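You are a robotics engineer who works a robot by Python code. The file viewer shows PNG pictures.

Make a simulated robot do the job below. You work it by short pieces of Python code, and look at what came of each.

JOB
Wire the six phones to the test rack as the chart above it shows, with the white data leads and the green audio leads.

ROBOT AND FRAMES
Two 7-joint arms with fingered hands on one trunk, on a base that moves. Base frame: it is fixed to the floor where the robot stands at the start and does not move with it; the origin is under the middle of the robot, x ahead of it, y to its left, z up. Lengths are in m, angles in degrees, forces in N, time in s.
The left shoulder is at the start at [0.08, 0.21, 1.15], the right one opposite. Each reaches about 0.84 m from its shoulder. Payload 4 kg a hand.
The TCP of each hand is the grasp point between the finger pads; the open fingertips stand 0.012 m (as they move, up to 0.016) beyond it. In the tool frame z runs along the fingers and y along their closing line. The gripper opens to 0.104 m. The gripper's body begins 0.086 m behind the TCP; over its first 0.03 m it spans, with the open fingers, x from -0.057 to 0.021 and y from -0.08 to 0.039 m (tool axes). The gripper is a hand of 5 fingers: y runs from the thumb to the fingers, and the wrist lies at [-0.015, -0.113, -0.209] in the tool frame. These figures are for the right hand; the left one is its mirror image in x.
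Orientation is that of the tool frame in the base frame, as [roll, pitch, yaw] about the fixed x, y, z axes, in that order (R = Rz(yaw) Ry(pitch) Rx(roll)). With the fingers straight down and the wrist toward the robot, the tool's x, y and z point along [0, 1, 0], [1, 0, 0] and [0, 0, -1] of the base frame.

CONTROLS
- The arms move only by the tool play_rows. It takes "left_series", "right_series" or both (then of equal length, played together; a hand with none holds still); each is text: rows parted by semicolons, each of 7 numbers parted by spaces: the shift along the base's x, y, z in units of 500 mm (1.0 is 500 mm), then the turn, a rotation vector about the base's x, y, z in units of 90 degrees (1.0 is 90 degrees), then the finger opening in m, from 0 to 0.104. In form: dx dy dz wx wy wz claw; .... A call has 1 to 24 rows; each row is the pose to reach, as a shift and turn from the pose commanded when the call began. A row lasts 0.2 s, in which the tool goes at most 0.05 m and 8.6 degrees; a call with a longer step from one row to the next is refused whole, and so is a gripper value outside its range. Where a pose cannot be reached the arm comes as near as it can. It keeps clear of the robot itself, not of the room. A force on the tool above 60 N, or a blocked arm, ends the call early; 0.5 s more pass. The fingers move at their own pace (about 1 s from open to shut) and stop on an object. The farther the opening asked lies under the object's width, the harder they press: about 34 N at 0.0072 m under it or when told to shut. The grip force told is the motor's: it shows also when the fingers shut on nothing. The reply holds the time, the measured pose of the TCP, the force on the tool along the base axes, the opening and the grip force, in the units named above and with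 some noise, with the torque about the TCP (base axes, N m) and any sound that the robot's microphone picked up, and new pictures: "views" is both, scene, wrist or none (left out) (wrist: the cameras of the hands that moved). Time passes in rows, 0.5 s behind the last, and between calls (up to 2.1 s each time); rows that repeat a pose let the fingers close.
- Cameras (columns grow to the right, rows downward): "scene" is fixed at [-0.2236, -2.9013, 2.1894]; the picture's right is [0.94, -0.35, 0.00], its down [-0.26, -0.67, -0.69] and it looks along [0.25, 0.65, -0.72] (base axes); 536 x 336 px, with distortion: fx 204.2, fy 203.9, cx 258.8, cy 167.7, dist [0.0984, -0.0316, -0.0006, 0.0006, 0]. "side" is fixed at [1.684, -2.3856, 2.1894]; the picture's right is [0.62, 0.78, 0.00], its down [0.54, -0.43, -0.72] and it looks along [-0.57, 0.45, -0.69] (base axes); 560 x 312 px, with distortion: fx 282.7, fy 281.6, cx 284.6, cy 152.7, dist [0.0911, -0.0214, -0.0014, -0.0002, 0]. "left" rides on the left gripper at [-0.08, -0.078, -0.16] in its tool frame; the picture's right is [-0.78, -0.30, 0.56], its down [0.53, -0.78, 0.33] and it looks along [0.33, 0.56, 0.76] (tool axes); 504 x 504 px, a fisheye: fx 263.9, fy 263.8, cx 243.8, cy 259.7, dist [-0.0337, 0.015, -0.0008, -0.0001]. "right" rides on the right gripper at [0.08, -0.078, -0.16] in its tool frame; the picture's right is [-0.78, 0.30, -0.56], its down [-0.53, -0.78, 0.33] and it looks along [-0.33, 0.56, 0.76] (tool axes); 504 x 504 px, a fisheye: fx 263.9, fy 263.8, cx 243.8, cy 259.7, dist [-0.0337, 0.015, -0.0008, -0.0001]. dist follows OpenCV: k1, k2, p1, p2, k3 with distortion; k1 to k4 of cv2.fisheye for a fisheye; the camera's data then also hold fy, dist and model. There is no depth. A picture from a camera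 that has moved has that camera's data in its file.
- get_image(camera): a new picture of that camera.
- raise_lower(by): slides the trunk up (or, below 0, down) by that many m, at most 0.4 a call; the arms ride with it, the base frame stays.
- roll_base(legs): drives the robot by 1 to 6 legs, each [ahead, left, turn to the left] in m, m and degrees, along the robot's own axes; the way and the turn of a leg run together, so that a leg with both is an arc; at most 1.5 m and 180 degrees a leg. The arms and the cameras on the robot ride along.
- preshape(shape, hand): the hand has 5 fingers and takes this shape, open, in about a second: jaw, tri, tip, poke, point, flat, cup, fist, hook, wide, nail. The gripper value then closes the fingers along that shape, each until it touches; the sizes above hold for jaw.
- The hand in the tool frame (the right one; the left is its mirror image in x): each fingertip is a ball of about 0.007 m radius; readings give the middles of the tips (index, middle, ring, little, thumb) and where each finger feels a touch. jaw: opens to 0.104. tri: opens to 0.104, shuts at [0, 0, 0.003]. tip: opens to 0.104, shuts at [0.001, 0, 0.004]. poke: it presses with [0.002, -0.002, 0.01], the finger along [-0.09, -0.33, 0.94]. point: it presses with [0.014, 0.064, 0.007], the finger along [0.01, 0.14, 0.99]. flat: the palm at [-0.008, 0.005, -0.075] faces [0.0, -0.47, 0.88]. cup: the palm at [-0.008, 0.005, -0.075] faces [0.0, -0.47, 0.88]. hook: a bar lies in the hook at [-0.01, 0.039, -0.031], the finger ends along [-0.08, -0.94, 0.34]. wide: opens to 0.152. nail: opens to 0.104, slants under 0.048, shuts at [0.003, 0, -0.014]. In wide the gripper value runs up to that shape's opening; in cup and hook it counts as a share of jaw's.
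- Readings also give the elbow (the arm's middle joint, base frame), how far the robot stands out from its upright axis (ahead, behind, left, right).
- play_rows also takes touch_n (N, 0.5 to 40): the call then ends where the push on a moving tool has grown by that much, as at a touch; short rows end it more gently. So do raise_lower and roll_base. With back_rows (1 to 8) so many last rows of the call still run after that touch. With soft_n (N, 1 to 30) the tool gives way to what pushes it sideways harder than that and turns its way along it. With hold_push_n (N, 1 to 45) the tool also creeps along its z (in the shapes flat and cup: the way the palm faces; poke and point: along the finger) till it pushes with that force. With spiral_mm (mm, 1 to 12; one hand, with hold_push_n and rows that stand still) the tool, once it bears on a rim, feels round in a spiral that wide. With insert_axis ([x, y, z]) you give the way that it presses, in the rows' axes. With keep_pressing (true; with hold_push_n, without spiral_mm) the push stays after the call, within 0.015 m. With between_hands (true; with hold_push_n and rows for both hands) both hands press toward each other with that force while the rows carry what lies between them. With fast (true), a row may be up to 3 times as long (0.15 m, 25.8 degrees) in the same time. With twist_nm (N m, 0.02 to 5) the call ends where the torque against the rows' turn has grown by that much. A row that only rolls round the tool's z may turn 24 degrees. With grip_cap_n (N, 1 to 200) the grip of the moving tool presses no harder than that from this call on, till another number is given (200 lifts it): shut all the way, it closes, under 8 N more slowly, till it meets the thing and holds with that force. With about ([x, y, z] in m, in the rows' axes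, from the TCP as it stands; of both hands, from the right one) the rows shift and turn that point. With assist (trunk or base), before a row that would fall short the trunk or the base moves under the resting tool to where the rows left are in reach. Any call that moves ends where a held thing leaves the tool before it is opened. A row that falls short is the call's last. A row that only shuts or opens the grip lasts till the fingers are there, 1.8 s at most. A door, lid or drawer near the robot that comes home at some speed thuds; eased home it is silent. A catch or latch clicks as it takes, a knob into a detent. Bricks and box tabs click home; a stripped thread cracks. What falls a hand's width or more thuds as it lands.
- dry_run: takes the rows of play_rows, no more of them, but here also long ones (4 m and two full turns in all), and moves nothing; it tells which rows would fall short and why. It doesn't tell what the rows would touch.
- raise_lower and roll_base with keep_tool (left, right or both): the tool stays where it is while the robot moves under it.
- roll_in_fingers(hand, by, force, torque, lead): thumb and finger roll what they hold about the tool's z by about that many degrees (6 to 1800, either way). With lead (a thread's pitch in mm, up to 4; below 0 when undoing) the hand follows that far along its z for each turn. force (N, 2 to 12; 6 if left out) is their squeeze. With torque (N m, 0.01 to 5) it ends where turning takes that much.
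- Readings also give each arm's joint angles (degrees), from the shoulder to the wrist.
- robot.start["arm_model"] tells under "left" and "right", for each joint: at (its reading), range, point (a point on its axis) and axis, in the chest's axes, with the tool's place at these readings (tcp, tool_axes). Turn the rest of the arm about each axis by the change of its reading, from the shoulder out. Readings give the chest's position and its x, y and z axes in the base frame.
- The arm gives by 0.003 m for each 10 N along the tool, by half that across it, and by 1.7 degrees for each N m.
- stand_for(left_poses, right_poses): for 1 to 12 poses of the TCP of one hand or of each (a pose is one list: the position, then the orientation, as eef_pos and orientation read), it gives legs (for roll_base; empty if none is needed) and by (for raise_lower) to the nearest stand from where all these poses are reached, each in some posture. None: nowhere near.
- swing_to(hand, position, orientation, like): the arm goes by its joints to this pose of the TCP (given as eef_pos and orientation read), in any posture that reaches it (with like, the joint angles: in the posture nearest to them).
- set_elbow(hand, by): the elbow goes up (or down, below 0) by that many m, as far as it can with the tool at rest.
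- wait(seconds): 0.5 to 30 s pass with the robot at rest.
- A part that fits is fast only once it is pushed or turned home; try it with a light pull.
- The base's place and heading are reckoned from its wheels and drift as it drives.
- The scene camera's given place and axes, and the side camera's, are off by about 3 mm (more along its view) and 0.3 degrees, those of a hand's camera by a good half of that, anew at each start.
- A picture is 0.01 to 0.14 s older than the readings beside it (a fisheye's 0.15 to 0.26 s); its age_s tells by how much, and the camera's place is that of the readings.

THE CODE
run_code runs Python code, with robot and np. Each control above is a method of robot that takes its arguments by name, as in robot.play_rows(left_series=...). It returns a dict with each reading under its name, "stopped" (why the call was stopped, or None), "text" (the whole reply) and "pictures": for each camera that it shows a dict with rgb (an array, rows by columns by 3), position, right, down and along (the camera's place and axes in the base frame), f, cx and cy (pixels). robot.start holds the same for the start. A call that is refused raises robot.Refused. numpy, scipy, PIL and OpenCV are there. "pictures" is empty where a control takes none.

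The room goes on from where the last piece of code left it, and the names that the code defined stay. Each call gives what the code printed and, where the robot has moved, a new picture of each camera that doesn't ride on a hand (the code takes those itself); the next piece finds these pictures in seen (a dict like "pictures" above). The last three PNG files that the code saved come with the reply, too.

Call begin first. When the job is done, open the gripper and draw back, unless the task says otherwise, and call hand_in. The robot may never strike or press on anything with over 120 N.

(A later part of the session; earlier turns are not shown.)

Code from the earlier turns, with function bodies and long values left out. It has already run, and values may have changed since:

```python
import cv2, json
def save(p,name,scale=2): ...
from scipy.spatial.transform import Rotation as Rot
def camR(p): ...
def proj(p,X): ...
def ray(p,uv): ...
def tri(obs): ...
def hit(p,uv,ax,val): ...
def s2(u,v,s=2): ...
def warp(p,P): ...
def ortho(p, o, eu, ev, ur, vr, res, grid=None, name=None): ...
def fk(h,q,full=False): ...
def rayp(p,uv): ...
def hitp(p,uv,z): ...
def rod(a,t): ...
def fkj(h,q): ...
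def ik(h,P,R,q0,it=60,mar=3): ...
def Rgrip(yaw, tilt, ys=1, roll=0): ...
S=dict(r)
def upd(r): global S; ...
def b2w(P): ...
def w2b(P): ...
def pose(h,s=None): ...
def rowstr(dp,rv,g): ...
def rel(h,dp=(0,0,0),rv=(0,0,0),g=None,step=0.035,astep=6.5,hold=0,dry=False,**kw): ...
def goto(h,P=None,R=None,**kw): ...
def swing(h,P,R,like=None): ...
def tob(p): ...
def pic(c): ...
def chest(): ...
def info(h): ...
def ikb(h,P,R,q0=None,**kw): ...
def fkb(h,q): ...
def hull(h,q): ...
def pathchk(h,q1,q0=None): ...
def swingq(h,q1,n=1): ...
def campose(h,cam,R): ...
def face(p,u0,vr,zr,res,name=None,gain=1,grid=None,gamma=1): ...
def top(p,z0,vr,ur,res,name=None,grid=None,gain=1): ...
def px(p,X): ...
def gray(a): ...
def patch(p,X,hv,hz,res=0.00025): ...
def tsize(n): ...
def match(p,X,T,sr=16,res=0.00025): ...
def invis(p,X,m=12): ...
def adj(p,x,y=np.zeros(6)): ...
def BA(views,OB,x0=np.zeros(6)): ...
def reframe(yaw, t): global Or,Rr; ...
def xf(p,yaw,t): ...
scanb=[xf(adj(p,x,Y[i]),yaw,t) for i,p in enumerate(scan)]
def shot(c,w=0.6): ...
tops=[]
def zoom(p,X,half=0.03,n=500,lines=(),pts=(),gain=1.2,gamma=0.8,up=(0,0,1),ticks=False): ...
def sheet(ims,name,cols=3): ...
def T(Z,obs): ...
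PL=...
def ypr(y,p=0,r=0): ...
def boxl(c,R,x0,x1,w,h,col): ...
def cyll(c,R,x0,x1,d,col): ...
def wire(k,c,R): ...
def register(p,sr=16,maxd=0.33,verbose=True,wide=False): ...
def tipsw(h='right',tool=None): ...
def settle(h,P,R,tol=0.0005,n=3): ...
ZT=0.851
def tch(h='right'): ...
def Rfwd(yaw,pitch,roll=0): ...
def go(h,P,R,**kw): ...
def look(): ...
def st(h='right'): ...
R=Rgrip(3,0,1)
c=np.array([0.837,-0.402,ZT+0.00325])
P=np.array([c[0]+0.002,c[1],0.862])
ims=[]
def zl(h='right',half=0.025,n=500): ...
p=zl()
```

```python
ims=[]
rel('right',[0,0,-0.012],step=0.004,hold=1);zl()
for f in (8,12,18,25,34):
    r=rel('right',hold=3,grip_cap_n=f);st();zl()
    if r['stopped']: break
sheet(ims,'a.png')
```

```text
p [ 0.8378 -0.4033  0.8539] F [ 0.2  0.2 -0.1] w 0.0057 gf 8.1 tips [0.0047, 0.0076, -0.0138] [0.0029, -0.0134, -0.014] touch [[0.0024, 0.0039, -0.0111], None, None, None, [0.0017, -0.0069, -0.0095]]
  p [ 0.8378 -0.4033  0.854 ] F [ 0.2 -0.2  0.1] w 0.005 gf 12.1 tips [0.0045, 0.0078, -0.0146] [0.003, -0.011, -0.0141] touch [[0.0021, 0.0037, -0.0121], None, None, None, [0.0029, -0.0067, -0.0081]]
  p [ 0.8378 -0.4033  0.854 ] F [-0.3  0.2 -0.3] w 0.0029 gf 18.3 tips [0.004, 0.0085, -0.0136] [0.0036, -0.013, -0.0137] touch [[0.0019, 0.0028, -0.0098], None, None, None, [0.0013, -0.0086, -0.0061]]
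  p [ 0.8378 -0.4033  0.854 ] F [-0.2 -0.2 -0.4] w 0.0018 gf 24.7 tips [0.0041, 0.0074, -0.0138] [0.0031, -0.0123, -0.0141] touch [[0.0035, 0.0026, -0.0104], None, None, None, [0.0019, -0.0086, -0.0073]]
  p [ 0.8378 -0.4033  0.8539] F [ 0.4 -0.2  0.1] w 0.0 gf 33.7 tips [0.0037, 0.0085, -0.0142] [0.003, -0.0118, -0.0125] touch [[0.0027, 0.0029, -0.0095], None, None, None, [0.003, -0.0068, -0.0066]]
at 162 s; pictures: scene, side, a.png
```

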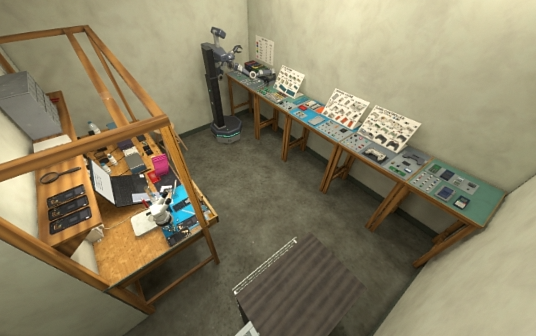

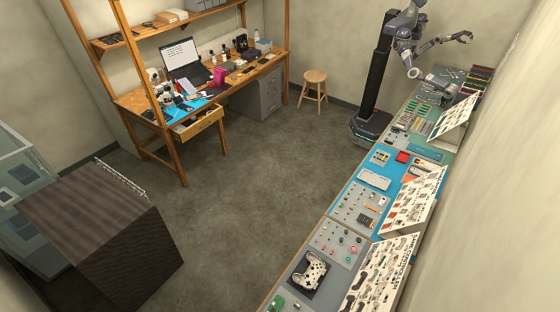

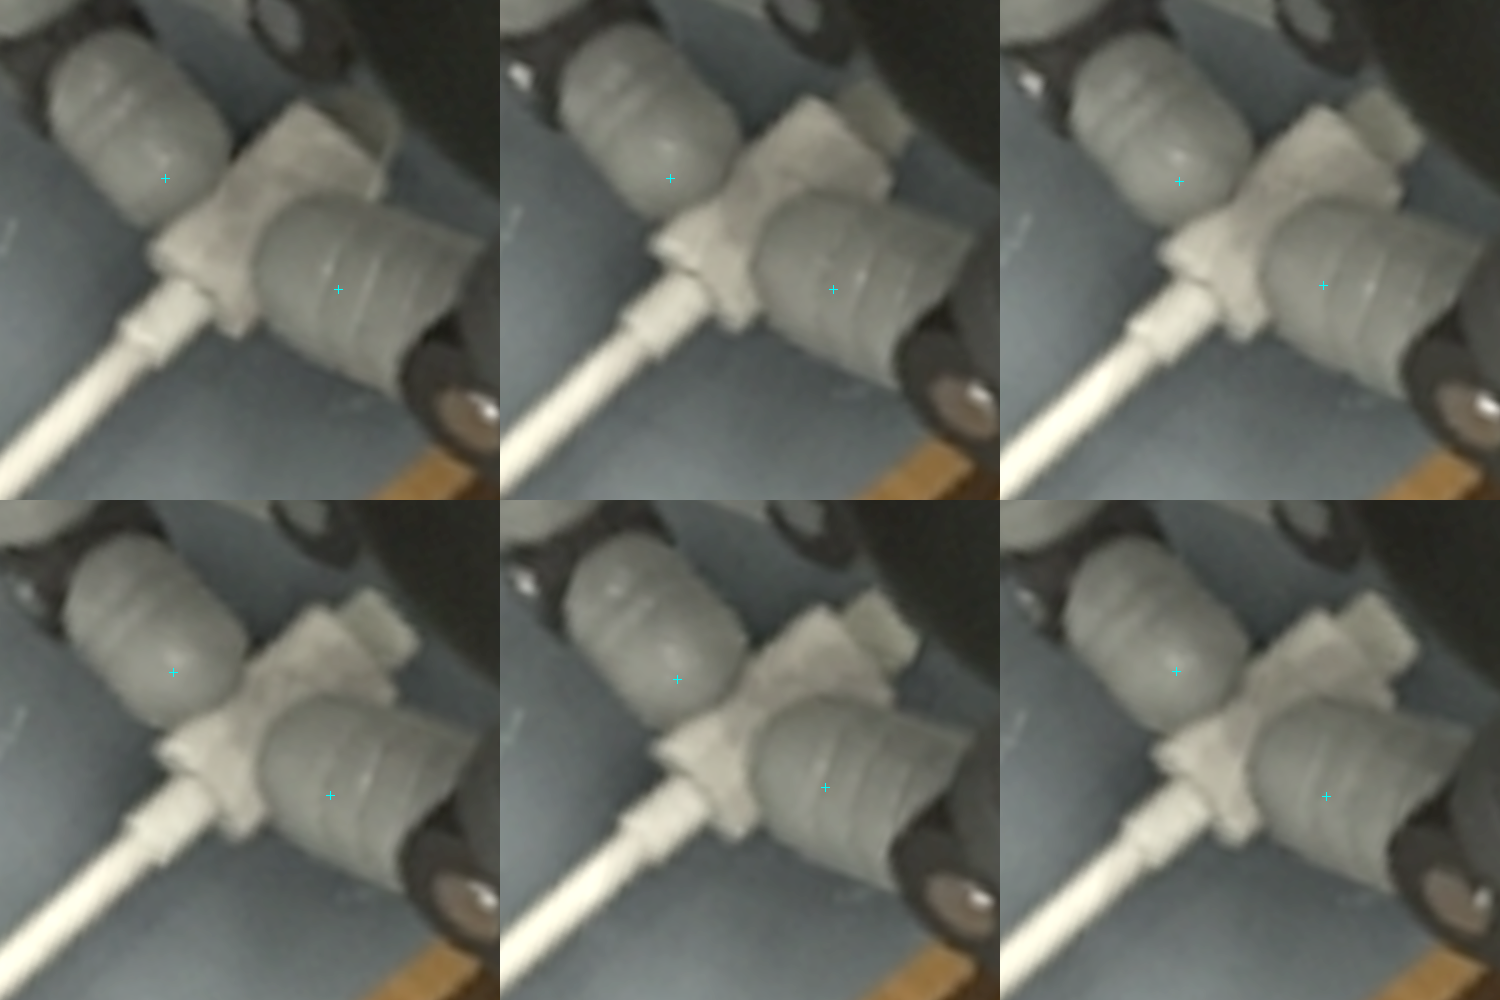

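```python
from scipy.ndimage import map_coordinates,gaussian_filter1d
def samples(k,c,R,o,dims=None):
    d=dims or PL[k];ol=(o-c)@R;out=[]  # (point, outward dir, kind)
    def box(x0,x1,w,h,r,kind,skipback=False):
        ctr=np.array([(x0+x1)/2,0,0]);hs=np.array([(x1-x0)/2,w/2,h/2])
        for ax in range(3):
            a,b=[i for i in range(3) if i!=ax]
            for sa in(-1,1):
                for sb in(-1,1):
                    n1=np.eye(3)[a]*sa;n2=np.eye(3)[b]*sb
                    if skipback and (n1[0]<0 or n2[0]<0): continue
                    L=hs[ax]-r-0.0005
                    if L<=0: ts=[0]
                    else: ts=np.linspace(-L,L,max(2,int(2*L/0.0012)+1))
                    for t in ts:
                        X=ctr+n1*(hs[a]-r)+n2*(hs[b]-r)+np.eye(3)[ax]*t;v=X-ol;v/=np.linalg.norm(v)
                        f1,f2=n1@v<0,n2@v<0
                        if not(f1 or f2): continue
                        m=np.cross(np.eye(3)[ax],v);m/=np.linalg.norm(m)+1e-9
                        if f1 and f2:
                            if min(-n1@v*hs[b]*2*0+(-n1@v),-n2@v)>0.25 and kind=='b': out.append((X+r*(n1+n2)/2**.5,m,'c'))
                        else:
                            if m@(n1+n2)<0: m=-m
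                            out.append((X+r*m,m,kind))
    def cyl(x0,x1,r,kind,ends=()):
        for t in np.linspace(x0+0.0008,x1-0.0008,max(2,int((x1-x0)/0.0012))):
            X=np.array([t,0,0]);v=X-ol;m=np.cross([1,0,0],v);m/=np.linalg.norm(m)
            out.append((X+r*m,m,kind));out.append((X-r*m,-m,kind))
        for x,s in ends:
            for a in np.linspace(0,2*np.pi,20,endpoint=False):
                n=np.array([0,np.cos(a),np.sin(a)]);X=np.array([x,0,0])+r*n;v=X-ol;v/=np.linalg.norm(v)
                if (n@v<0)!=(s*v[0]<0) and abs(n@v)>0.25:
                    m=np.cross(np.cross([1,0,0],n),v);m/=np.linalg.norm(m)
                    if m@(n+[s,0,0])<0: m=-m
                    if x<0 and np.linalg.norm(np.cross(X-[x,0,0],np.array([0,v[1],v[2]])/np.hypot(v[1],v[2])))<0.003: continue
                    out.append((X,m,kind))
    L=d['L']/2
    if k=='J':
        cyl(-L,L,d['W']/2,'b',[(-L,-1),(L,1)]);cyl(L,L+d['l']-0.001,d['w']/2,'m')
        X=np.array([L+d['l']-d['w']/2,0,0]);v=X-ol;v/=np.linalg.norm(v);m=np.array([1,0,0])-v*v[0];m/=np.linalg.norm(m)
        out+=[(X+m*d['w']/2,m,'m')]*2
    else:
        box(-L,L,d['W'],d['H'],d.get('r',0.0008),'b');box(L,L+d['l'],d['w'],d['h'],0.0003,'m',True)
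    cyl(-L-0.0075,-L-0.0005,d.get('sr',0.0025),'s')
    P=np.array([a[0] for a in out]);M=np.array([a[1] for a in out]);K=np.array([a[2] for a in out])
    V=ol-P;V/=np.linalg.norm(V,axis=1)[:,None];ts=np.arange(0.0,0.03,0.0005)
    Q=P[:,None]+V[:,None]*ts[None,:,None]
    inb=((np.abs(Q[...,0])<L+0.0005)&((np.abs(Q[...,1])<d['W']/2+0.0005)&(np.abs(Q[...,2])<d['H']/2+0.0005) if k!='J' else np.hypot(Q[...,1],Q[...,2])<d['W']/2+0.0005)).any(1)
    ts=np.arange(-0.012,0.03,0.0005);Q=P[:,None]+V[:,None]*ts[None,:,None]
    ins=((Q[...,0]<-L)&(np.hypot(Q[...,1],Q[...,2])<0.0032)).any(1)
    inb2=((np.abs(Q[...,0])<L+0.0005)&(np.abs(Q[...,1])<d['W']/2+0.0005)&(np.abs(Q[...,2])<d['H']/2+0.0005)).any(1)
    ok=np.where((K=='b')|(K=='c'),~ins,np.where(K=='s',~inb2,~inb))
    return P[ok],M[ok],K[ok]
def capdist(o,X,caps):
    # smallest clearance of the sight lines o->X (+4 mm) from capsules
    V=X-o;D=np.linalg.norm(V,axis=1);V=V/D[:,None];best=np.full(len(X),1.)
    for a,b,r in caps:
        for t in np.linspace(0,1,8):
            C=a+(b-a)*t-o;s=np.minimum(V@C,D+0.002);best=np.minimum(best,np.linalg.norm(C-V*s[:,None],axis=1)-r)
    return best
def chan(p,k):
    a=p['rgb'].astype(np.float32);g=a.mean(2)
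    return (g if k!='J' else 2*(a[...,1]-(a[...,0]+a[...,2])/2)),g
def fitplug(k,views,c,R,sp=(0.003,0.003,0.003),sa=(10,10,10),caps=(),dims=None,srs=(0.002,0.0015,0.001,0.0008,0.0007),voff=None,verbose=True,usem=True):
    c0=np.array(c,float);R0=R.copy();z=np.zeros(6+3*len(views));ch=[chan(p,k) for p in views]
    voff=voff or [1e-5]*len(views)
    def pz(z): return c0+R0@z[:3],R0@Rot.from_rotvec(z[3:6]).as_matrix()
    for sr in srs:
        c,R=pz(z);D=[]
        for vi,p in enumerate(views):
            cc=c+z[6+3*vi:9+3*vi];o=np.array(p['position']);P,M,K=samples(k,cc,R,o,dims);X=P@R.T+cc;Mw=M@R.T
            ok=capdist(o+0,X-z[6+3*vi:9+3*vi],caps)>0.0006 if len(caps) else np.ones(len(P),bool)
            if not usem: ok&=K!='m'
            ts=np.arange(-sr-0.0006,sr+0.00061,0.0001);uv=proj(p,X[:,None]+Mw[:,None]*ts[None,:,None]).astype(np.float32)
            I=np.where((K=='m')[:,None],cv2.remap(ch[vi][1],uv[...,0],uv[...,1],cv2.INTER_CUBIC),cv2.remap(ch[vi][0],uv[...,0],uv[...,1],cv2.INTER_CUBIC))
            G=-gaussian_filter1d(I,2,axis=1,order=1,mode='nearest')*10
            G=np.where(((K=='m')|(K=='c'))[:,None],np.abs(G),G)[:,5:-5];tt=ts[5:-5]
            pk=np.zeros_like(G);pk[:,1:-1]=np.where((G[:,1:-1]>=G[:,:-2])&(G[:,1:-1]>G[:,2:]),G[:,1:-1],0)
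            j=(pk*np.exp(-(tt/sr)**2/2)).argmax(1);g=pk[np.arange(len(j)),j];ok&=g>7
            ok&=np.hypot(uv[:,-1,0]-p['cx'],uv[:,-1,1]-p['cy'])<280
            w=np.minimum(g/25,1)*np.where(K=='c',0.3,np.where(K=='m',0.7,1))
            Y=X+Mw*tt[j][:,None]
            D.append((P[ok],Y[ok],Mw[ok],w[ok],K[ok],o))
        def res(z):
            c,R=pz(z);o_=[]
            for vi,(P,Y,Mw,w,K,o) in enumerate(D):
                X=P@R.T+c+z[6+3*vi:9+3*vi];V=Y-o;Dn=np.linalg.norm(V,axis=1);V=V/Dn[:,None]
                o_.append(((X-Y)*Mw).sum(1)*0+(((X-o)*Dn[:,None]/((X-o)*V).sum(1)[:,None]-(Y-o))*Mw).sum(1)*w/(0.00025*Dn/0.2))
            return np.concatenate(o_)
        pri=np.r_[sp,np.radians(sa),np.repeat(voff,3)]
        for it in range(4):
            r0=res(z);J=np.stack([(res(z+np.eye(len(z))[i]*1e-6)-r0)/1e-6 for i in range(len(z))],1);W=1/(1+(r0/(1 if sr<0.0011 else 2.5))**2)
            H=J.T@(J*W[:,None])*0.5+np.diag(1/pri**2);z=z-np.linalg.solve(H,0.5*J.T@(W*r0)+z/pri**2)
    c,R=pz(z);sd=np.sqrt(np.diag(np.linalg.inv(H)))
    if verbose: print('fit',k,'c',c.round(4),'ypr',Rot.from_matrix(R).as_euler('ZYX',degrees=True).round(1),'n',len(r0),'inl',int((np.abs(r0)<1).sum()),'sd mm',(sd[:3]*1e3).round(1),'sd rpy',np.degrees(sd[3:6]).round(1))
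    fitplug.D=D;fitplug.off=z[6:].reshape(-1,3);fitplug.r=r0
    return c,R
def showfit(k,views,c,R,half=0.025,n=500,dots=True):
    o=[]
    for vi,p in enumerate(views):
        cc=c+fitplug.off[vi];im=zoom(p,cc,half,n=n,lines=wire(k,cc,R)+([(y,y+m*0.0003,(0,0,255)) for y,m in zip(fitplug.D[vi][1],fitplug.D[vi][2])] if dots else []));o.append(im)
    return o
ims=[]
for k,c in(('A',[0.839,-0.136,0.855]),('C',[0.841,-0.17,0.8545])):
    vs=[scanb[0],scanb[10],tops[1],scanb[9]];c,R=fitplug(k,vs,c,ypr(0),voff=[1e-5,0.001,0.001,0.001]);ims+=showfit(k,vs,c,R,n=380)
    for q in vs: fitplug(k,[q],c,R)
vs=[tops[1],tops[2],scanb[6],scanb[7]];c,R=fitplug('J',vs,[0.849,0.04,0.8555],ypr(0),voff=[0.001]*4);ims+=showfit('J',vs,c,R,n=380)
sheet(ims,'a.png',4)
```

```text
fit A c [ 0.8398 -0.1339  0.8537] ypr [ 0.9  4.3 -5.4] n 395 inl 297 sd mm [0.4 0.6 0.7] sd rpy [0.9 0.5 0.4]
fit A c [ 0.8393 -0.1352  0.8551] ypr [-3.1  0.3 -7.7] n 108 inl 103 sd mm [0.6 1.  0.8] sd rpy [1.1 0.9 1.1]
fit A c [ 0.8402 -0.1339  0.854 ] ypr [-3.4 -0.2 -6. ] n 105 inl 100 sd mm [1.1 1.7 1.4] sd rpy [1.7 1.4 1.7]
fit A c [ 0.8395 -0.1351  0.8534] ypr [1.4 4.2 7.1] n 99 inl 86 sd mm [1.  0.7 2.2] sd rpy [2.2 2.8 0.7]
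fit A c [ 0.8405 -0.1344  0.8526] ypr [1.8 6.1 9.4] n 94 inl 81 sd mm [1.4 0.8 1.8] sd rpy [2.4 1.4 0.6]
fit C c [ 0.8421 -0.1686  0.8521] ypr [1.  1.3 4.1] n 345 inl 263 sd mm [0.5 0.6 0.8] sd rpy [1.3 0.8 0.4]
fit C c [ 0.842  -0.1685  0.8526] ypr [ -2.1  -2.8 -11. ] n 82 inl 74 sd mm [0.8 0.9 1.4] sd rpy [1.8 1.8 1.5]
fit C c [ 0.8428 -0.1676  0.8519] ypr [ -2.5  -2.9 -11.7] n 85 inl 79 sd mm [1.2 1.3 1.9] sd rpy [2.3 2.  1.9]
fit C c [ 0.8418 -0.1694  0.8509] ypr [-0.  -1.7  0.7] n 76 inl 74 sd mm [0.9 0.2 2.3] sd rpy [4.3 4.7 0.9]
fit C c [ 0.8429 -0.1689  0.8517] ypr [1.3 1.5 9.5] n 82 inl 74 sd mm [1.6 0.3 2.3] sd rpy [2.4 2.3 0.5]
fit J c [0.8484 0.0412 0.8541] ypr [0.4 3.2 0.2] n 276 inl 206 sd mm [0.9 0.7 1.3] sd rpy [10.   1.1  0.6]
at 162 s; pictures: a.png
```

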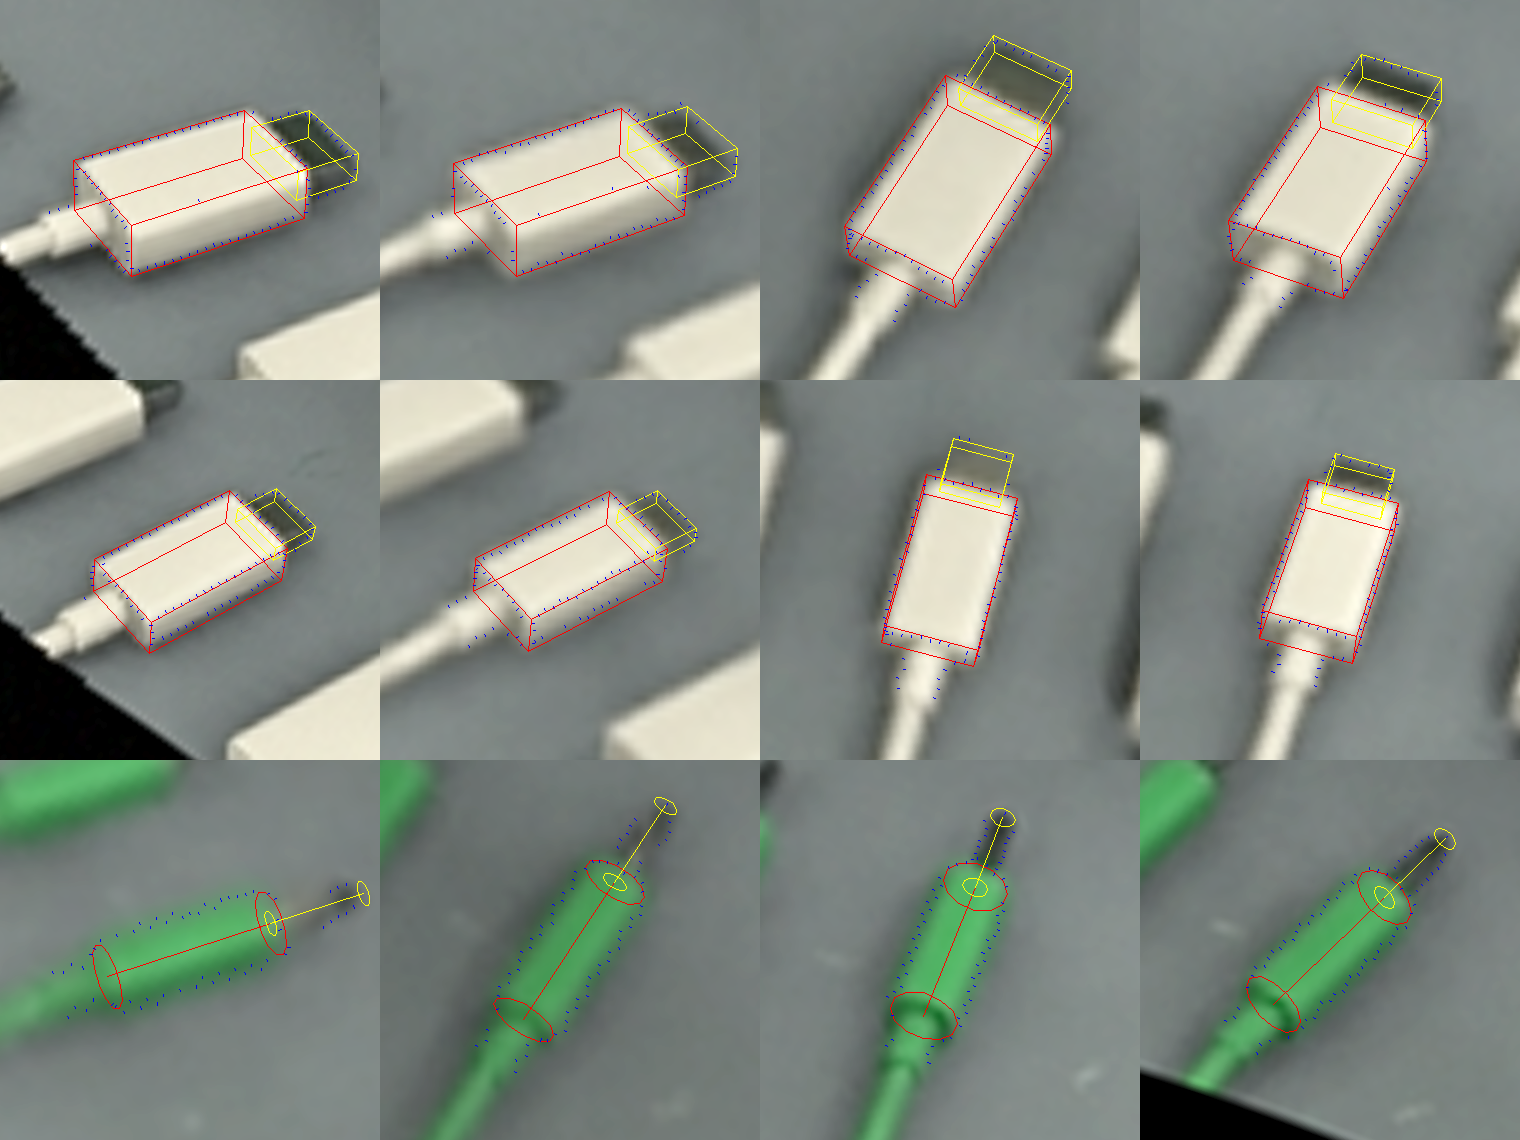

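```python
allv=scanb+tops
PLUGS={'A':[([0.839,-0.136],0),([0.808,-0.066],1),([0.839,-0.2055],0),([0.841,0.144],-58),([0.848,-0.344],15)],'C':[([0.841,-0.17],0),([0.811,-0.10],2),([0.841,-0.239],0),([0.811,0.125],-58),([0.836,-0.386],14)],'J':[([0.849,0.04],0),([0.85,0.075],0),([0.777,-0.01],84),([0.816,-0.285],26),([0.831,-0.303],26)]}
def seen_ok(p,c):
    if not invis(p,c,25) or np.linalg.norm(c-p['position'])>0.3: return False
    uv=px(p,c);return not(uv[0]>205 and uv[1]>200)
for k in 'ACJ':
  for it in range(4):
    rows=[];ys=[];out=[]
    for xy,yw in PLUGS[k]:
        c=np.array([*xy,ZT+PL[k]['H']/2]);vs=[p for p in allv if seen_ok(p,c)]
        if len(vs)<2: continue
        c,R=fitplug(k,vs,c,ypr(yw),sa=(0.05,3,5),voff=[0.0007]*len(vs),verbose=False,srs=(0.002,0.0015,0.001,0.0008));out.append((len(vs),c[2].round(4),Rot.from_matrix(R).as_euler('ZYX',degrees=True)[1].round(1)))
        for vi,(P,Y,Mw,w,K,o) in enumerate(fitplug.D):
            e=((Y-(P@R.T+c+fitplug.off[vi]))*Mw).sum(1);m=np.abs(Mw@R)
            for i in range(len(P)):
                a=np.zeros(7)
                if K[i]=='b': a[:3]=m[i]/2 if k!='J' else [m[i,0]/2,np.hypot(m[i,1],m[i,2])/2,0]
                elif K[i]=='m': a[3:6]=m[i]*[1,.5,.5] if k!='J' else [m[i,0],np.hypot(m[i,1],m[i,2])/2,0]
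                elif K[i]=='s': a[6]=1
                else: continue
                ww=w[i]/np.sqrt(1+(e[i]/0.0004)**2);rows.append(a*ww);ys.append(e[i]*ww)
    A=np.array(rows);dl=np.linalg.solve(A.T@A+0.3*np.eye(7),A.T@np.array(ys))*1.3
    PL[k].setdefault('sr',0.0025)
    for n,v_ in zip(['L','W','H','l','w','h','sr'],dl): PL[k][n]+=v_
    if k=='J': PL[k]['H']=PL[k]['W'];PL[k]['h']=PL[k]['w']
  print(k,{n:round(v_*1e3,2) for n,v_ in PL[k].items()},out)
for k,c in(('A',[0.839,-0.136,0.855]),('C',[0.841,-0.17,0.8545])):
    for q in [scanb[0],scanb[10],tops[1],scanb[9],tops[0]]: fitplug(k,[q],c,ypr(0))
```

```text
A {'L': np.float64(26.52), 'W': np.float64(15.41), 'H': np.float64(7.76), 'l': np.float64(9.03), 'w': np.float64(11.33), 'h': np.float64(5.43), 'sr': np.float64(2.75)} [(2, np.float64(0.8559), np.float64(3.9)), (2, np.float64(0.8554), np.float64(1.8)), (3, np.float64(0.8529), np.float64(3.3))]
C {'L': np.float64(22.24), 'W': np.float64(11.77), 'H': np.float64(6.15), 'l': np.float64(6.1), 'w': np.float64(7.44), 'h': np.float64(1.73), 'sr': np.float64(2.72)} [(2, np.float64(0.8544), np.float64(2.3))]
J {'L': np.float64(23.8), 'W': np.float64(9.05), 'H': np.float64(9.05), 'l': np.float64(13.73), 'w': np.float64(3.57), 'h': np.float64(3.57), 'sr': np.float64(2.54)} [(3, np.float64(0.8548), np.float64(0.6)), (2, np.float64(0.8556), np.float64(0.7)), (2, np.float64(0.8545), np.float64(-0.3))]
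fit A c [ 0.8394 -0.1352  0.855 ] ypr [-1.1  2.2 -3.5] n 112 inl 110 sd mm [0.5 0.9 1. ] sd rpy [1.3 1.  1.1]
fit A c [ 0.8398 -0.1346  0.8547] ypr [-1.2  2.  -0.3] n 111 inl 103 sd mm [0.9 1.5 1.6] sd rpy [2.  1.5 1.5]
fit A c [ 0.8388 -0.1354  0.8549] ypr [1.7 6.8 2.1] n 104 inl 100 sd mm [0.8 0.5 2.3] sd rpy [2.6 2.2 0.6]
fit A c [ 0.8393 -0.1352  0.8551] ypr [1.  3.5 0.7] n 96 inl 81 sd mm [1.2 0.6 1.9] sd rpy [2.8 1.6 0.7]
fit A c [ 0.838  -0.136   0.8542] ypr [ 0.1  4.7 -0.3] n 109 inl 101 sd mm [0.7 1.5 1.9] sd rpy [2.9 2.2 1.8]
fit C c [ 0.8414 -0.1695  0.8538] ypr [-0.2 -0.4  2.2] n 88 inl 83 sd mm [0.8 1.  1.3] sd rpy [2.6 1.6 1.2]
fit C c [ 0.8418 -0.169   0.8535] ypr [-0.8 -0.8 -0.5] n 89 inl 81 sd mm [1.1 1.5 1.8] sd rpy [3.1 2.  1.7]
fit C c [ 0.8409 -0.1696  0.8538] ypr [ 0.4  1.  -1.3] n 67 inl 63 sd mm [1.  0.3 2.5] sd rpy [3.4 4.3 0.7]
fit C c [ 0.8411 -0.1694  0.8544] ypr [0.8 0.6 0. ] n 76 inl 69 sd mm [1.5 0.4 2.2] sd rpy [3.3 2.1 0.7]
fit C c [ 0.8403 -0.1698  0.8533] ypr [ 4.6  4.1 -9.6] n 73 inl 63 sd mm [0.8 1.5 2.2] sd rpy [3.6 2.5 2.1]
at 162 s; pictures: none, as the robot has not moved
```

```python
PL['A'].update(w=0.0117,h=0.0048);PL['C'].update(w=0.0079,h=0.0022,l=0.0063)
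def tipavg(h,n=3):
    T=[np.array(S[h+'_fingertips'])]
    for i in range(n-1): upd(robot.wait(seconds=0.5));T.append(np.array(S[h+'_fingertips']))
    return np.mean(T,0)
def fcaps(h,tool,t=None):
    P,R=tool;t=np.array(S[h+'_fingertips']) if t is None else t;f=lambda a:R@np.array(a)+P
    if S[h+'_shape']=='nail': di,dt=np.array([0,0.02,-0.003]),np.array([0.002 if h=='right' else -0.002,-0.022,-0.003])
    else: di,dt=np.array([0,0.02,-0.03]),np.array([0,-0.012,-0.03])
    return [(f(t[0]),f(t[0]+di),0.007),(f(t[4]),f(t[4]+dt),0.0082)]
rel('right',[0,0,0.02],step=0.005,hold=1,grip_cap_n=15)
p=shot('right');t=tipavg('right');P,R_=p['tool']
for r0 in (0,15):
    c,R=fitplug('C',[p],P+R_@[0.001,-0.002,-0.009],ypr(3,-3,r0),sp=(0.003,0.002,0.0015),caps=fcaps('right',p['tool'],t));print((c-P)@R_)
sheet(showfit('C',[p],c,R,0.022,700)+[zoom(p,c,0.022,700)],'a.png');st()
```

```text
STOPPED: stopped in row 5 (right hand): the held thing left the tool; the commanded pose is now the measured one
fit C c [ 0.8381 -0.4021  0.8786] ypr [-3.1 -7.   5. ] n 8 inl 6 sd mm [1.2 1.4 1.4] sd rpy [9.1 8.7 5.6]
[-0.0007 -0.0013 -0.0095]
fit C c [ 0.8383 -0.4029  0.8784] ypr [-1.6 -4.5 17.2] n 7 inl 7 sd mm [1.3 1.5 1.5] sd rpy [8.9 9.2 5.1]
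[-0.0009 -0.0021 -0.0093]
  p [ 0.8373 -0.4009  0.8691] F [-0.1  0.   0.3] w 0.0 gf 15.4 tips [0.0039, 0.0038, -0.0136] [0.0036, -0.0054, -0.0161] touch None
at 165 s; pictures: scene, side, a.png
```

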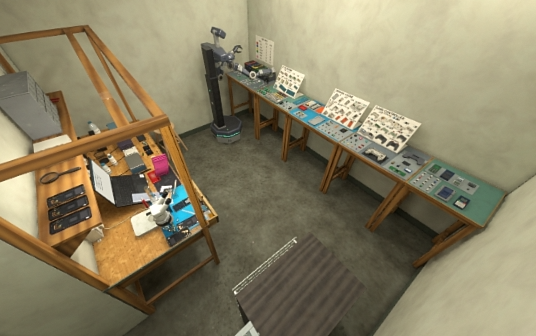

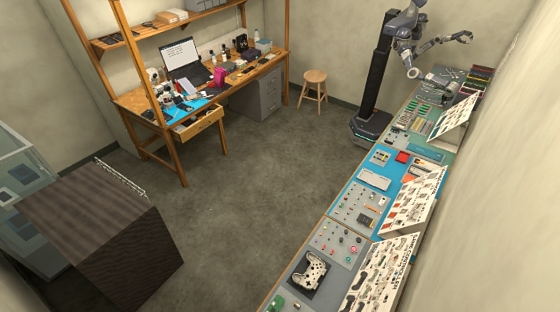

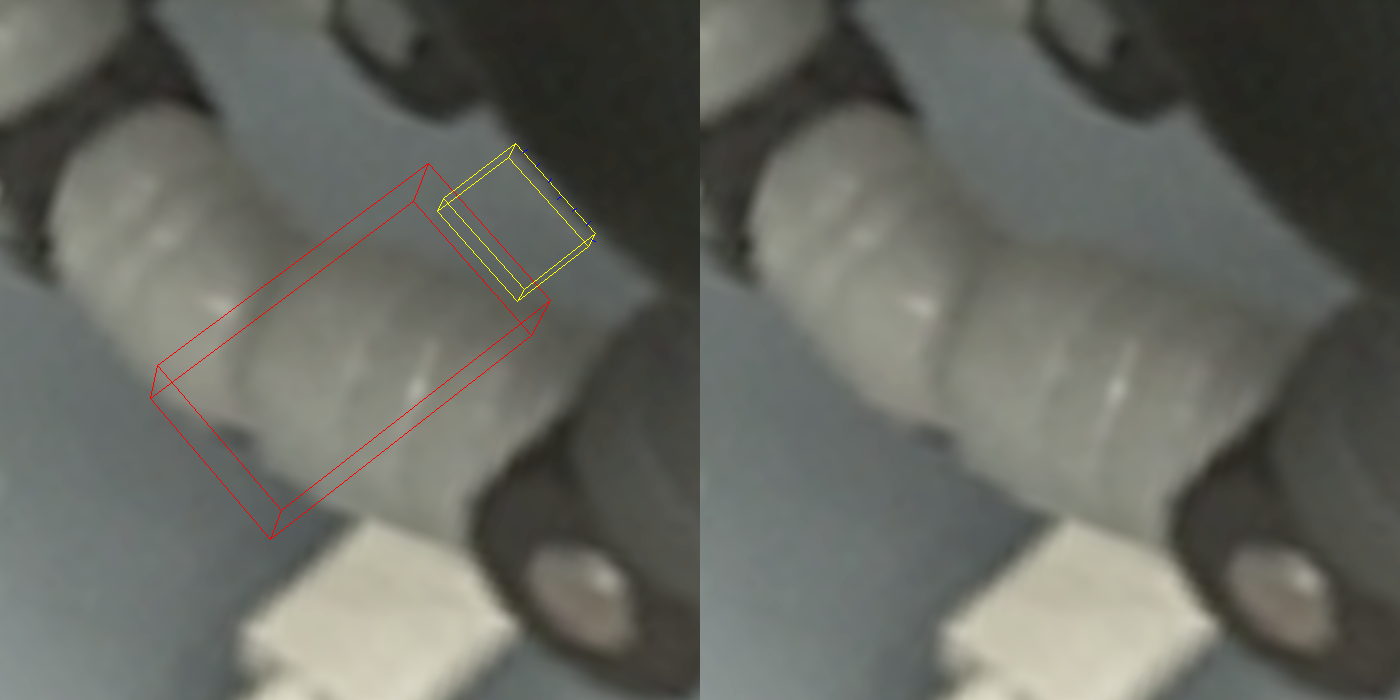

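```python
def yawof(R): return Rot.from_matrix(R).as_euler('ZYX',degrees=True)[0]
def onTable(k,xy): return np.array([xy[0],xy[1],ZT+PL[k]['H']/2])
def findplug(k,p,xy,yw,h='right',srs=(0.004,0.003,0.002,0.0012,0.0008),zs=0.001):
    return fitplug(k,[p],onTable(k,xy),ypr(yw,1.5),sp=(0.006,0.006,zs),sa=(2,3,12),caps=fcaps(h,p['tool']),srs=srs)
rel('right',g=0.023,hold=1)
go('right',[0.815,-0.42,0.875],Rgrip(3,0,1),hold=1)
p=shot('right');top(p,ZT+0.004,(-0.35,-0.45),(0.88,0.78),0.00015,'b.png',0.01)
c,R=findplug('C',p,[0.832,-0.402],3);sheet(showfit('C',[p],c,R),'a.png')
```

```text
fit C c [ 0.8349 -0.4048  0.8538] ypr [-8.4  4.1 -0.5] n 40 inl 28 sd mm [0.7 0.5 1. ] sd rpy [1.9 2.1 1.5]
at 168 s; pictures: scene, side, b.png, a.png
```

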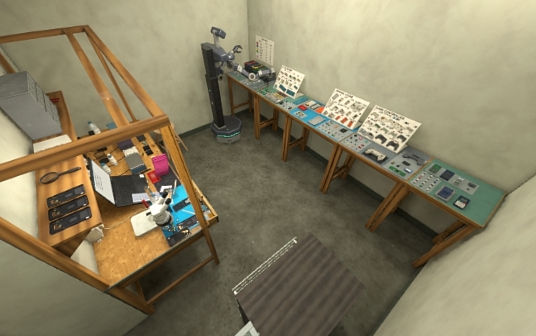

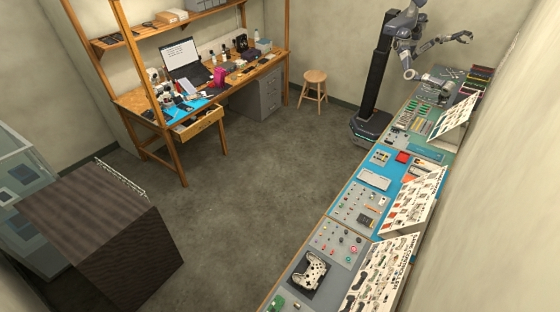

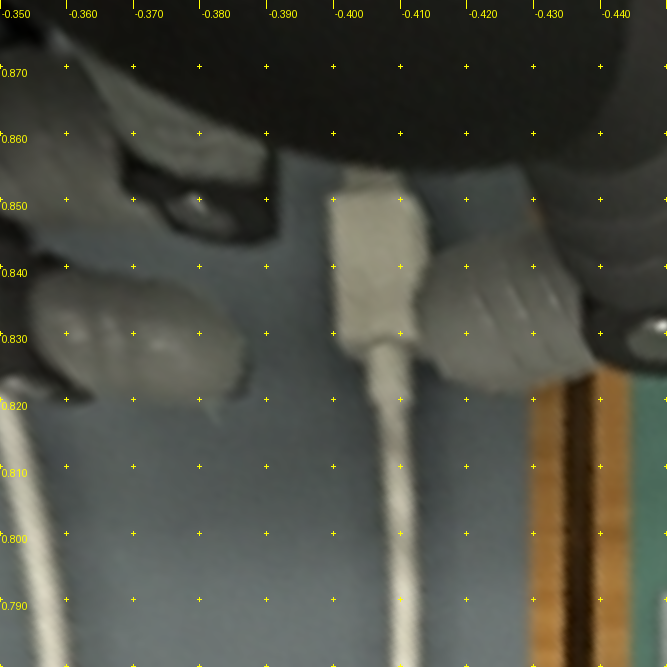

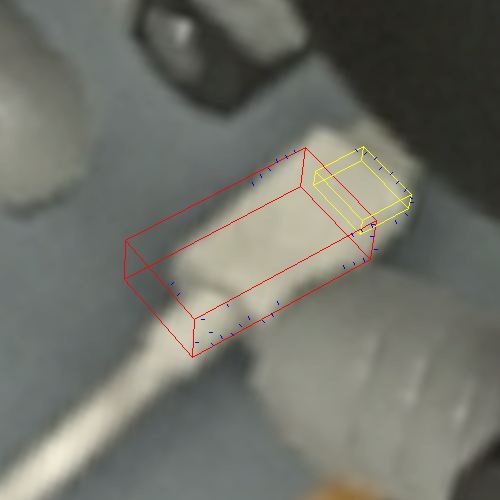

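```python
def coarse(k,p,c,Rs,axes,rng,caps=(),st_=0.001):
    ch=chan(p,k)[0];o=np.array(p['position']);best=(-1e9,None,None);g=np.arange(-rng,rng+1e-6,st_)
    sh=(g[:,None,None]*np.array(axes[0])+g[None,:,None]*np.array(axes[1])).reshape(-1,3)
    for R in Rs:
        P,M,K=samples(k,c,R,o);m=(K=='b')|(K=='s');X=P[m]@R.T+c;Mw=M[m]@R.T;Xs=X[None]+sh[:,None]
        I=[]
        for s in(-1,1):
            uv=proj(p,Xs+s*0.0009*Mw[None]).astype(np.float32);I.append(cv2.remap(ch,uv[...,0],uv[...,1],cv2.INTER_LINEAR))
        d=np.clip(I[0]-I[1],-15,35)
        if len(caps): d=np.where((capdist(o,Xs.reshape(-1,3),caps)>0).reshape(d.shape),d,8)
        sc_=d.mean(1)-1.5*(np.linalg.norm(sh,axis=1)/rng)**2;i=sc_.argmax()
        if sc_[i]>best[0]: best=(sc_[i],c+sh[i],R)
    return best
def findplug(k,p,xy,yw,h='right',rng=0.008,yr=12,zs=0.001,verbose=True):
    caps=fcaps(h,p['tool']) if h else ()
    s,c,R=coarse(k,p,onTable(k,xy),[ypr(yw+d,1.5) for d in np.arange(-yr,yr+.1,4)],np.eye(3)[:2],rng,caps)
    return fitplug(k,[p],c,R,sp=(0.003,0.003,zs),sa=(2,2,6),caps=caps,srs=(0.0015,0.001,0.0008),verbose=verbose)
NAILC={'right':np.array([0.003,-0.0007,-0.0145]),'left':np.array([-0.003,-0.0007,-0.0145])}
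def hover(k,xy,yw,ys=1,h='right',back=0.001,op=0.010,zh=0.020):
    c=onTable(k,xy);R=Rgrip(yw,0,ys);b=c-ypr(yw)@[back,0,0];b[2]=ZT+zh
    go(h,b-R@NAILC[h],R,g=PL[k]['W']+op,hold=1);return b-R@NAILC[h],R
def pickN(k,xy,yw,ys=1,h='right',back=0.001,op=0.010,cap=4,lift=0.02,doit=True):
    global ims
    ims=[];P,R=hover(k,xy,yw,ys,h,back,op,0.022);settle(h,P,R,0.001,1)
    p=shot(h);c,Rp=findplug(k,p,xy,yw,h,rng=0.005,yr=8);ims+=showfit(k,[p],c,Rp)
    hover(k,c[:2],yawof(Rp),ys,h,back,op,0.017)
    r=rel(h,[0,0,-0.02],step=0.002,touch_n=3);st(h)
    p=shot(h);c,Rp=findplug(k,p,c[:2],yawof(Rp),h,rng=0.004,yr=4,zs=0.0015);ims+=showfit(k,[p],c,Rp)
    P,R=p['tool'];e=(c-ypr(yawof(Rp))@[back,0,0]-P)@R-NAILC[h];print('  offset in tool mm',(e*1e3).round(1),'dyaw',round(yawof(Rp)-yawof(Rot.from_matrix(R@Rgrip(0,0,ys).T).as_matrix()),1))
    if not doit or np.abs(e[:2]).max()>0.003 or e[2]>0.0085 or not r['stopped']: print('NOT CLOSING');sheet(ims,'a.png');return False
    return closeN(h,cap,lift)
def closeN(h='right',cap=4,lift=0.02):
    rel(h,hold=2,hold_push_n=3)
    rel(h,g=0,hold=3,hold_push_n=3,grip_cap_n=cap);st(h)
    r=rel(h,[0,0,lift],step=0.006,hold=1);st(h);zl(h);sheet(ims,'a.png');return not r['stopped']
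c,R=findplug('C',p,[0.838,-0.406],4)
pickN('C',c[:2],yawof(R))
```

```text
fit C c [ 0.8385 -0.407   0.8545] ypr [ 3.6 -0.   0.4] n 77 inl 69 sd mm [0.6 0.4 0.9] sd rpy [1.7 1.3 0.8]
fit C c [ 0.8389 -0.4081  0.8541] ypr [4.3 1.  0.7] n 69 inl 66 sd mm [0.5 0.4 0.8] sd rpy [1.8 1.4 0.8]
STOPPED: stopped in row 8 (right hand): the force on the tool changed by as much as was asked; the commanded pose now lies on the row's line, as far along as the tool got
  p [ 0.8382 -0.408   0.8423] F [ 0.1 -0.8  1.1] w 0.0224 gf 0.0 tips [0.0033, 0.0183, -0.0142] [0.0025, -0.0181, -0.0154] touch [[0.0073, 0.0131, -0.0073], None, None, None, [0.0029, -0.0182, -0.0072]]
fit C c [ 0.8392 -0.4088  0.8544] ypr [4.7 0.7 0.9] n 96 inl 73 sd mm [0.5 0.5 0.9] sd rpy [1.6 1.1 0.7]
  offset in tool mm [-3.2 -0.3  2.8] dyaw 0.6
NOT CLOSING
at 173 s; pictures: scene, side, a.png
```

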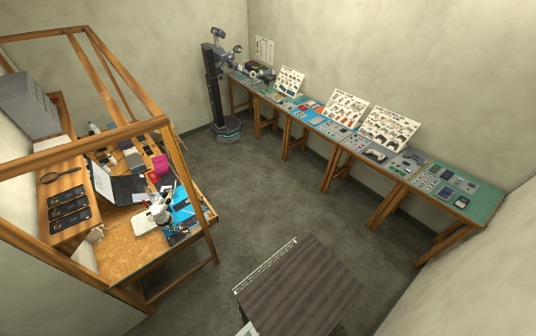

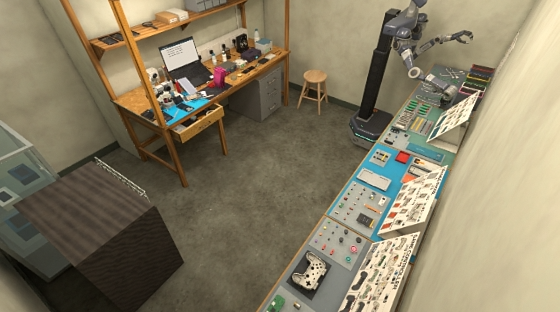

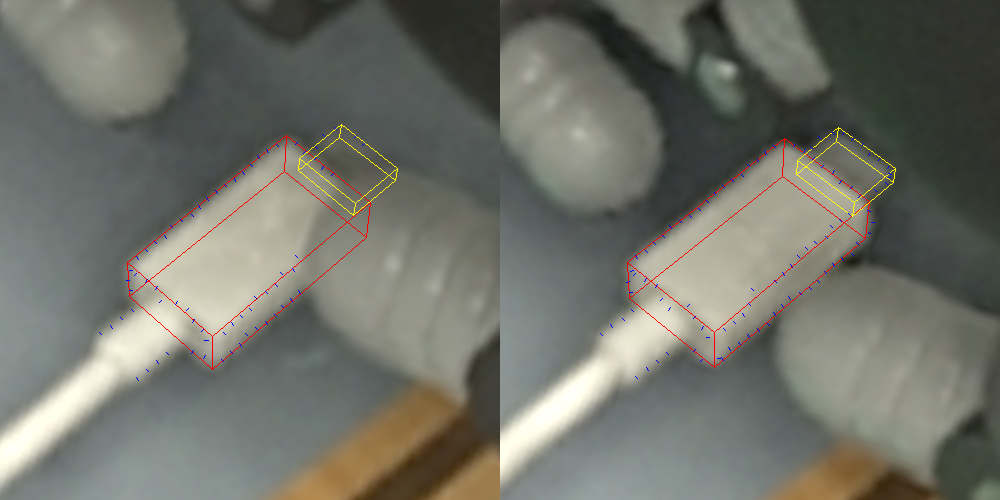

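```python
HELD={}
def sethold(h,k,c,R,tool):
    P,Rt=tool;HELD[h]=[k,(c-P)@Rt,Rt.T@R]
def held(h,tool=None):
    P,Rt=tool or pose(h);k,c,R=HELD[h];return P+Rt@c,Rt@R
def track(h='right',p=None,others=(),sa=(6,6,5),sp=(0.002,0.0015,0.0015),show=True,wide=False,usem=True):
    p=p or shot(h,0.5);k=HELD[h][0];c,R=held(h,p['tool']);caps=fcaps(h,p['tool'])
    if wide:
        s,c,R=coarse(k,p,c,[R@ypr(a,b,r_) for a in(-6,0,6) for b in(-16,-8,0,8) for r_ in((-12,0,12) if k!='J' else (0,))],R.T[:2],0.003,caps)
    vs=[p]+list(others)
    c,R=fitplug(k,vs,c,R,sp=sp,sa=sa,caps=caps,srs=(0.0015,0.001,0.0008,0.0007),voff=[1e-5]+[0.002]*len(others),usem=usem);sethold(h,k,c,R,p['tool'])
    print('   in tool mm',(HELD[h][1]*1e3).round(1))
    if show: ims.extend(showfit(k,vs,c,R))
    return c,R
c,R=findplug('C',shot('right'),[0.8392,-0.4088],4.7,rng=0.003,yr=0);sethold('right','C',c,R,pose('right'))
closeN(lift=0.015);ims=[]
track(wide=True)
for i in range(2): upd(robot.wait(seconds=8));st();track()
sheet(ims,'a.png')
```

```text
fit C c [ 0.8389 -0.4089  0.8544] ypr [4.6 0.4 0.7] n 96 inl 70 sd mm [0.5 0.4 0.7] sd rpy [1.6 1.1 0.7]
  p [ 0.8382 -0.408   0.8421] F [0.4 0.5 2.6] w 0.009 gf 3.7 tips [0.0028, 0.0103, -0.0142] [0.0017, -0.0132, -0.0163] touch [[0.0042, 0.0093, -0.0096], None, None, None, [0.0019, -0.008, -0.0119]]
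  p [ 0.8386 -0.4053  0.856 ] F [-0.2 -0.2 -0.1] w 0.0077 gf 3.8 tips [0.0044, 0.0104, -0.0143] [0.0016, -0.0126, -0.0156] touch [[0.0011, 0.0035, -0.0105], None, None, None, [-0.0002, -0.0068, -0.0098]]
fit C c [ 0.8369 -0.4089  0.867 ] ypr [  0.7 -18.6  -0.8] n 48 inl 40 sd mm [0.2 0.5 1. ] sd rpy [4.9 2.9 1.5]
   in tool mm [  1.9  -3.2 -11.3]
  p [ 0.8385 -0.4054  0.8556] F [ 0.   0.  -0.2] w 0.0067 gf 4.1 tips [0.0038, 0.0098, -0.014] [0.0029, -0.0128, -0.0145] touch [[0.0018, 0.0035, -0.0105], None, None, None, [0.0013, -0.0086, -0.0083]]
fit C c [ 0.8366 -0.4089  0.8661] ypr [  0.3 -18.7  -3.6] n 50 inl 44 sd mm [0.2 0.5 0.9] sd rpy [4.7 2.6 1.4]
   in tool mm [  2.1  -3.2 -10.5]
  p [ 0.8385 -0.4054  0.8556] F [ 0.   0.1 -0. ] w 0.0067 gf 4.3 tips [0.0038, 0.0098, -0.014] [0.0029, -0.0128, -0.0145] touch [[0.002, 0.0035, -0.0111], None, None, None, [0.0004, -0.0081, -0.0084]]
fit C c [ 0.8368 -0.4086  0.8658] ypr [ -0.2 -20.7  -6.5] n 52 inl 47 sd mm [0.2 0.6 0.9] sd rpy [4.4 2.4 1.4]
   in tool mm [  2.   -2.9 -10.2]
at 195 s; pictures: scene, side, a.png
```

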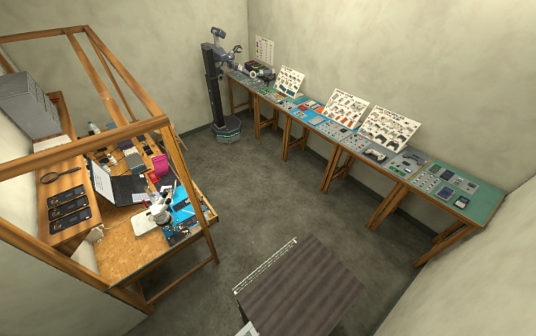

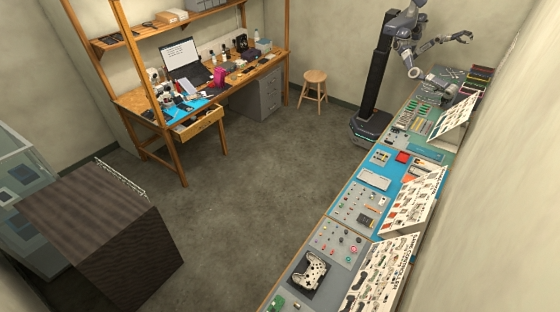

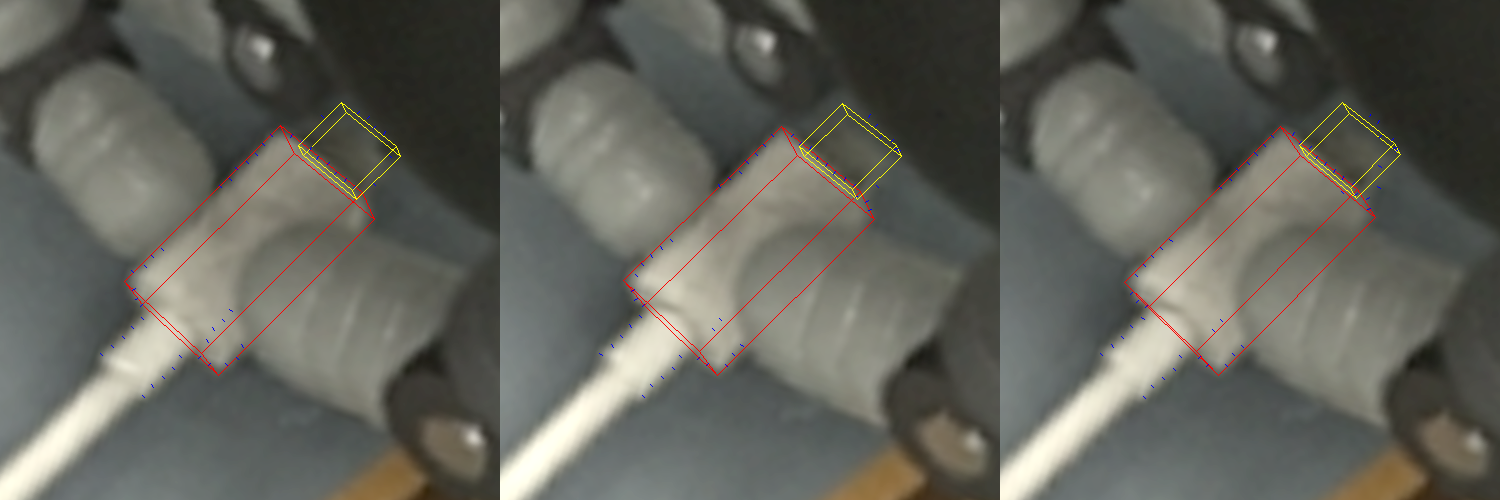

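```python
def putdown(h='right',op=0.023):
    r=rel(h,[0,0,-max(0.004,tipsw(h).mean(0)[2]-ZT-0.003)],step=0.003,touch_n=2);rel(h,g=op,hold=2);rel(h,[0,0,0.012],step=0.006)
putdown()
p=shot('right');c,R=findplug('C',p,[0.838,-0.408],3)
ok=pickN('C',c[:2],yawof(R),back=0.0175,op=0.006,doit=False)
```

```text
STOPPED: stopped in row 6 (right hand): the force on the tool changed by as much as was asked; the commanded pose now lies on the row's line, as far along as the tool got
fit C c [ 0.8377 -0.409   0.8543] ypr [5.  0.2 0.2] n 61 inl 52 sd mm [0.5 0.4 0.8] sd rpy [1.8 1.4 0.8]
fit C c [ 0.8385 -0.4088  0.8542] ypr [5.  1.3 0.8] n 45 inl 33 sd mm [0.6 0.5 0.9] sd rpy [1.9 1.6 0.9]
STOPPED: stopped in row 8 (right hand): the force on the tool changed by as much as was asked; the commanded pose now lies on the row's line, as far along as the tool got
  p [ 0.8244 -0.4091  0.8431] F [-0.5  0.1  1.1] w 0.0179 gf 0.0 tips [0.0034, 0.0155, -0.0139] [0.0019, -0.0164, -0.0155] touch [[0.0063, 0.0119, -0.0069], None, None, None, None]
fit C c [ 0.8392 -0.41    0.8548] ypr [5.7 1.7 0.2] n 42 inl 41 sd mm [0.7 0.6 1.1] sd rpy [1.9 1.9 1.1]
  offset in tool mm [-0.1 -1.7  2.8] dyaw 0.8
NOT CLOSING
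at 205 s; pictures: scene, side, a.png
```

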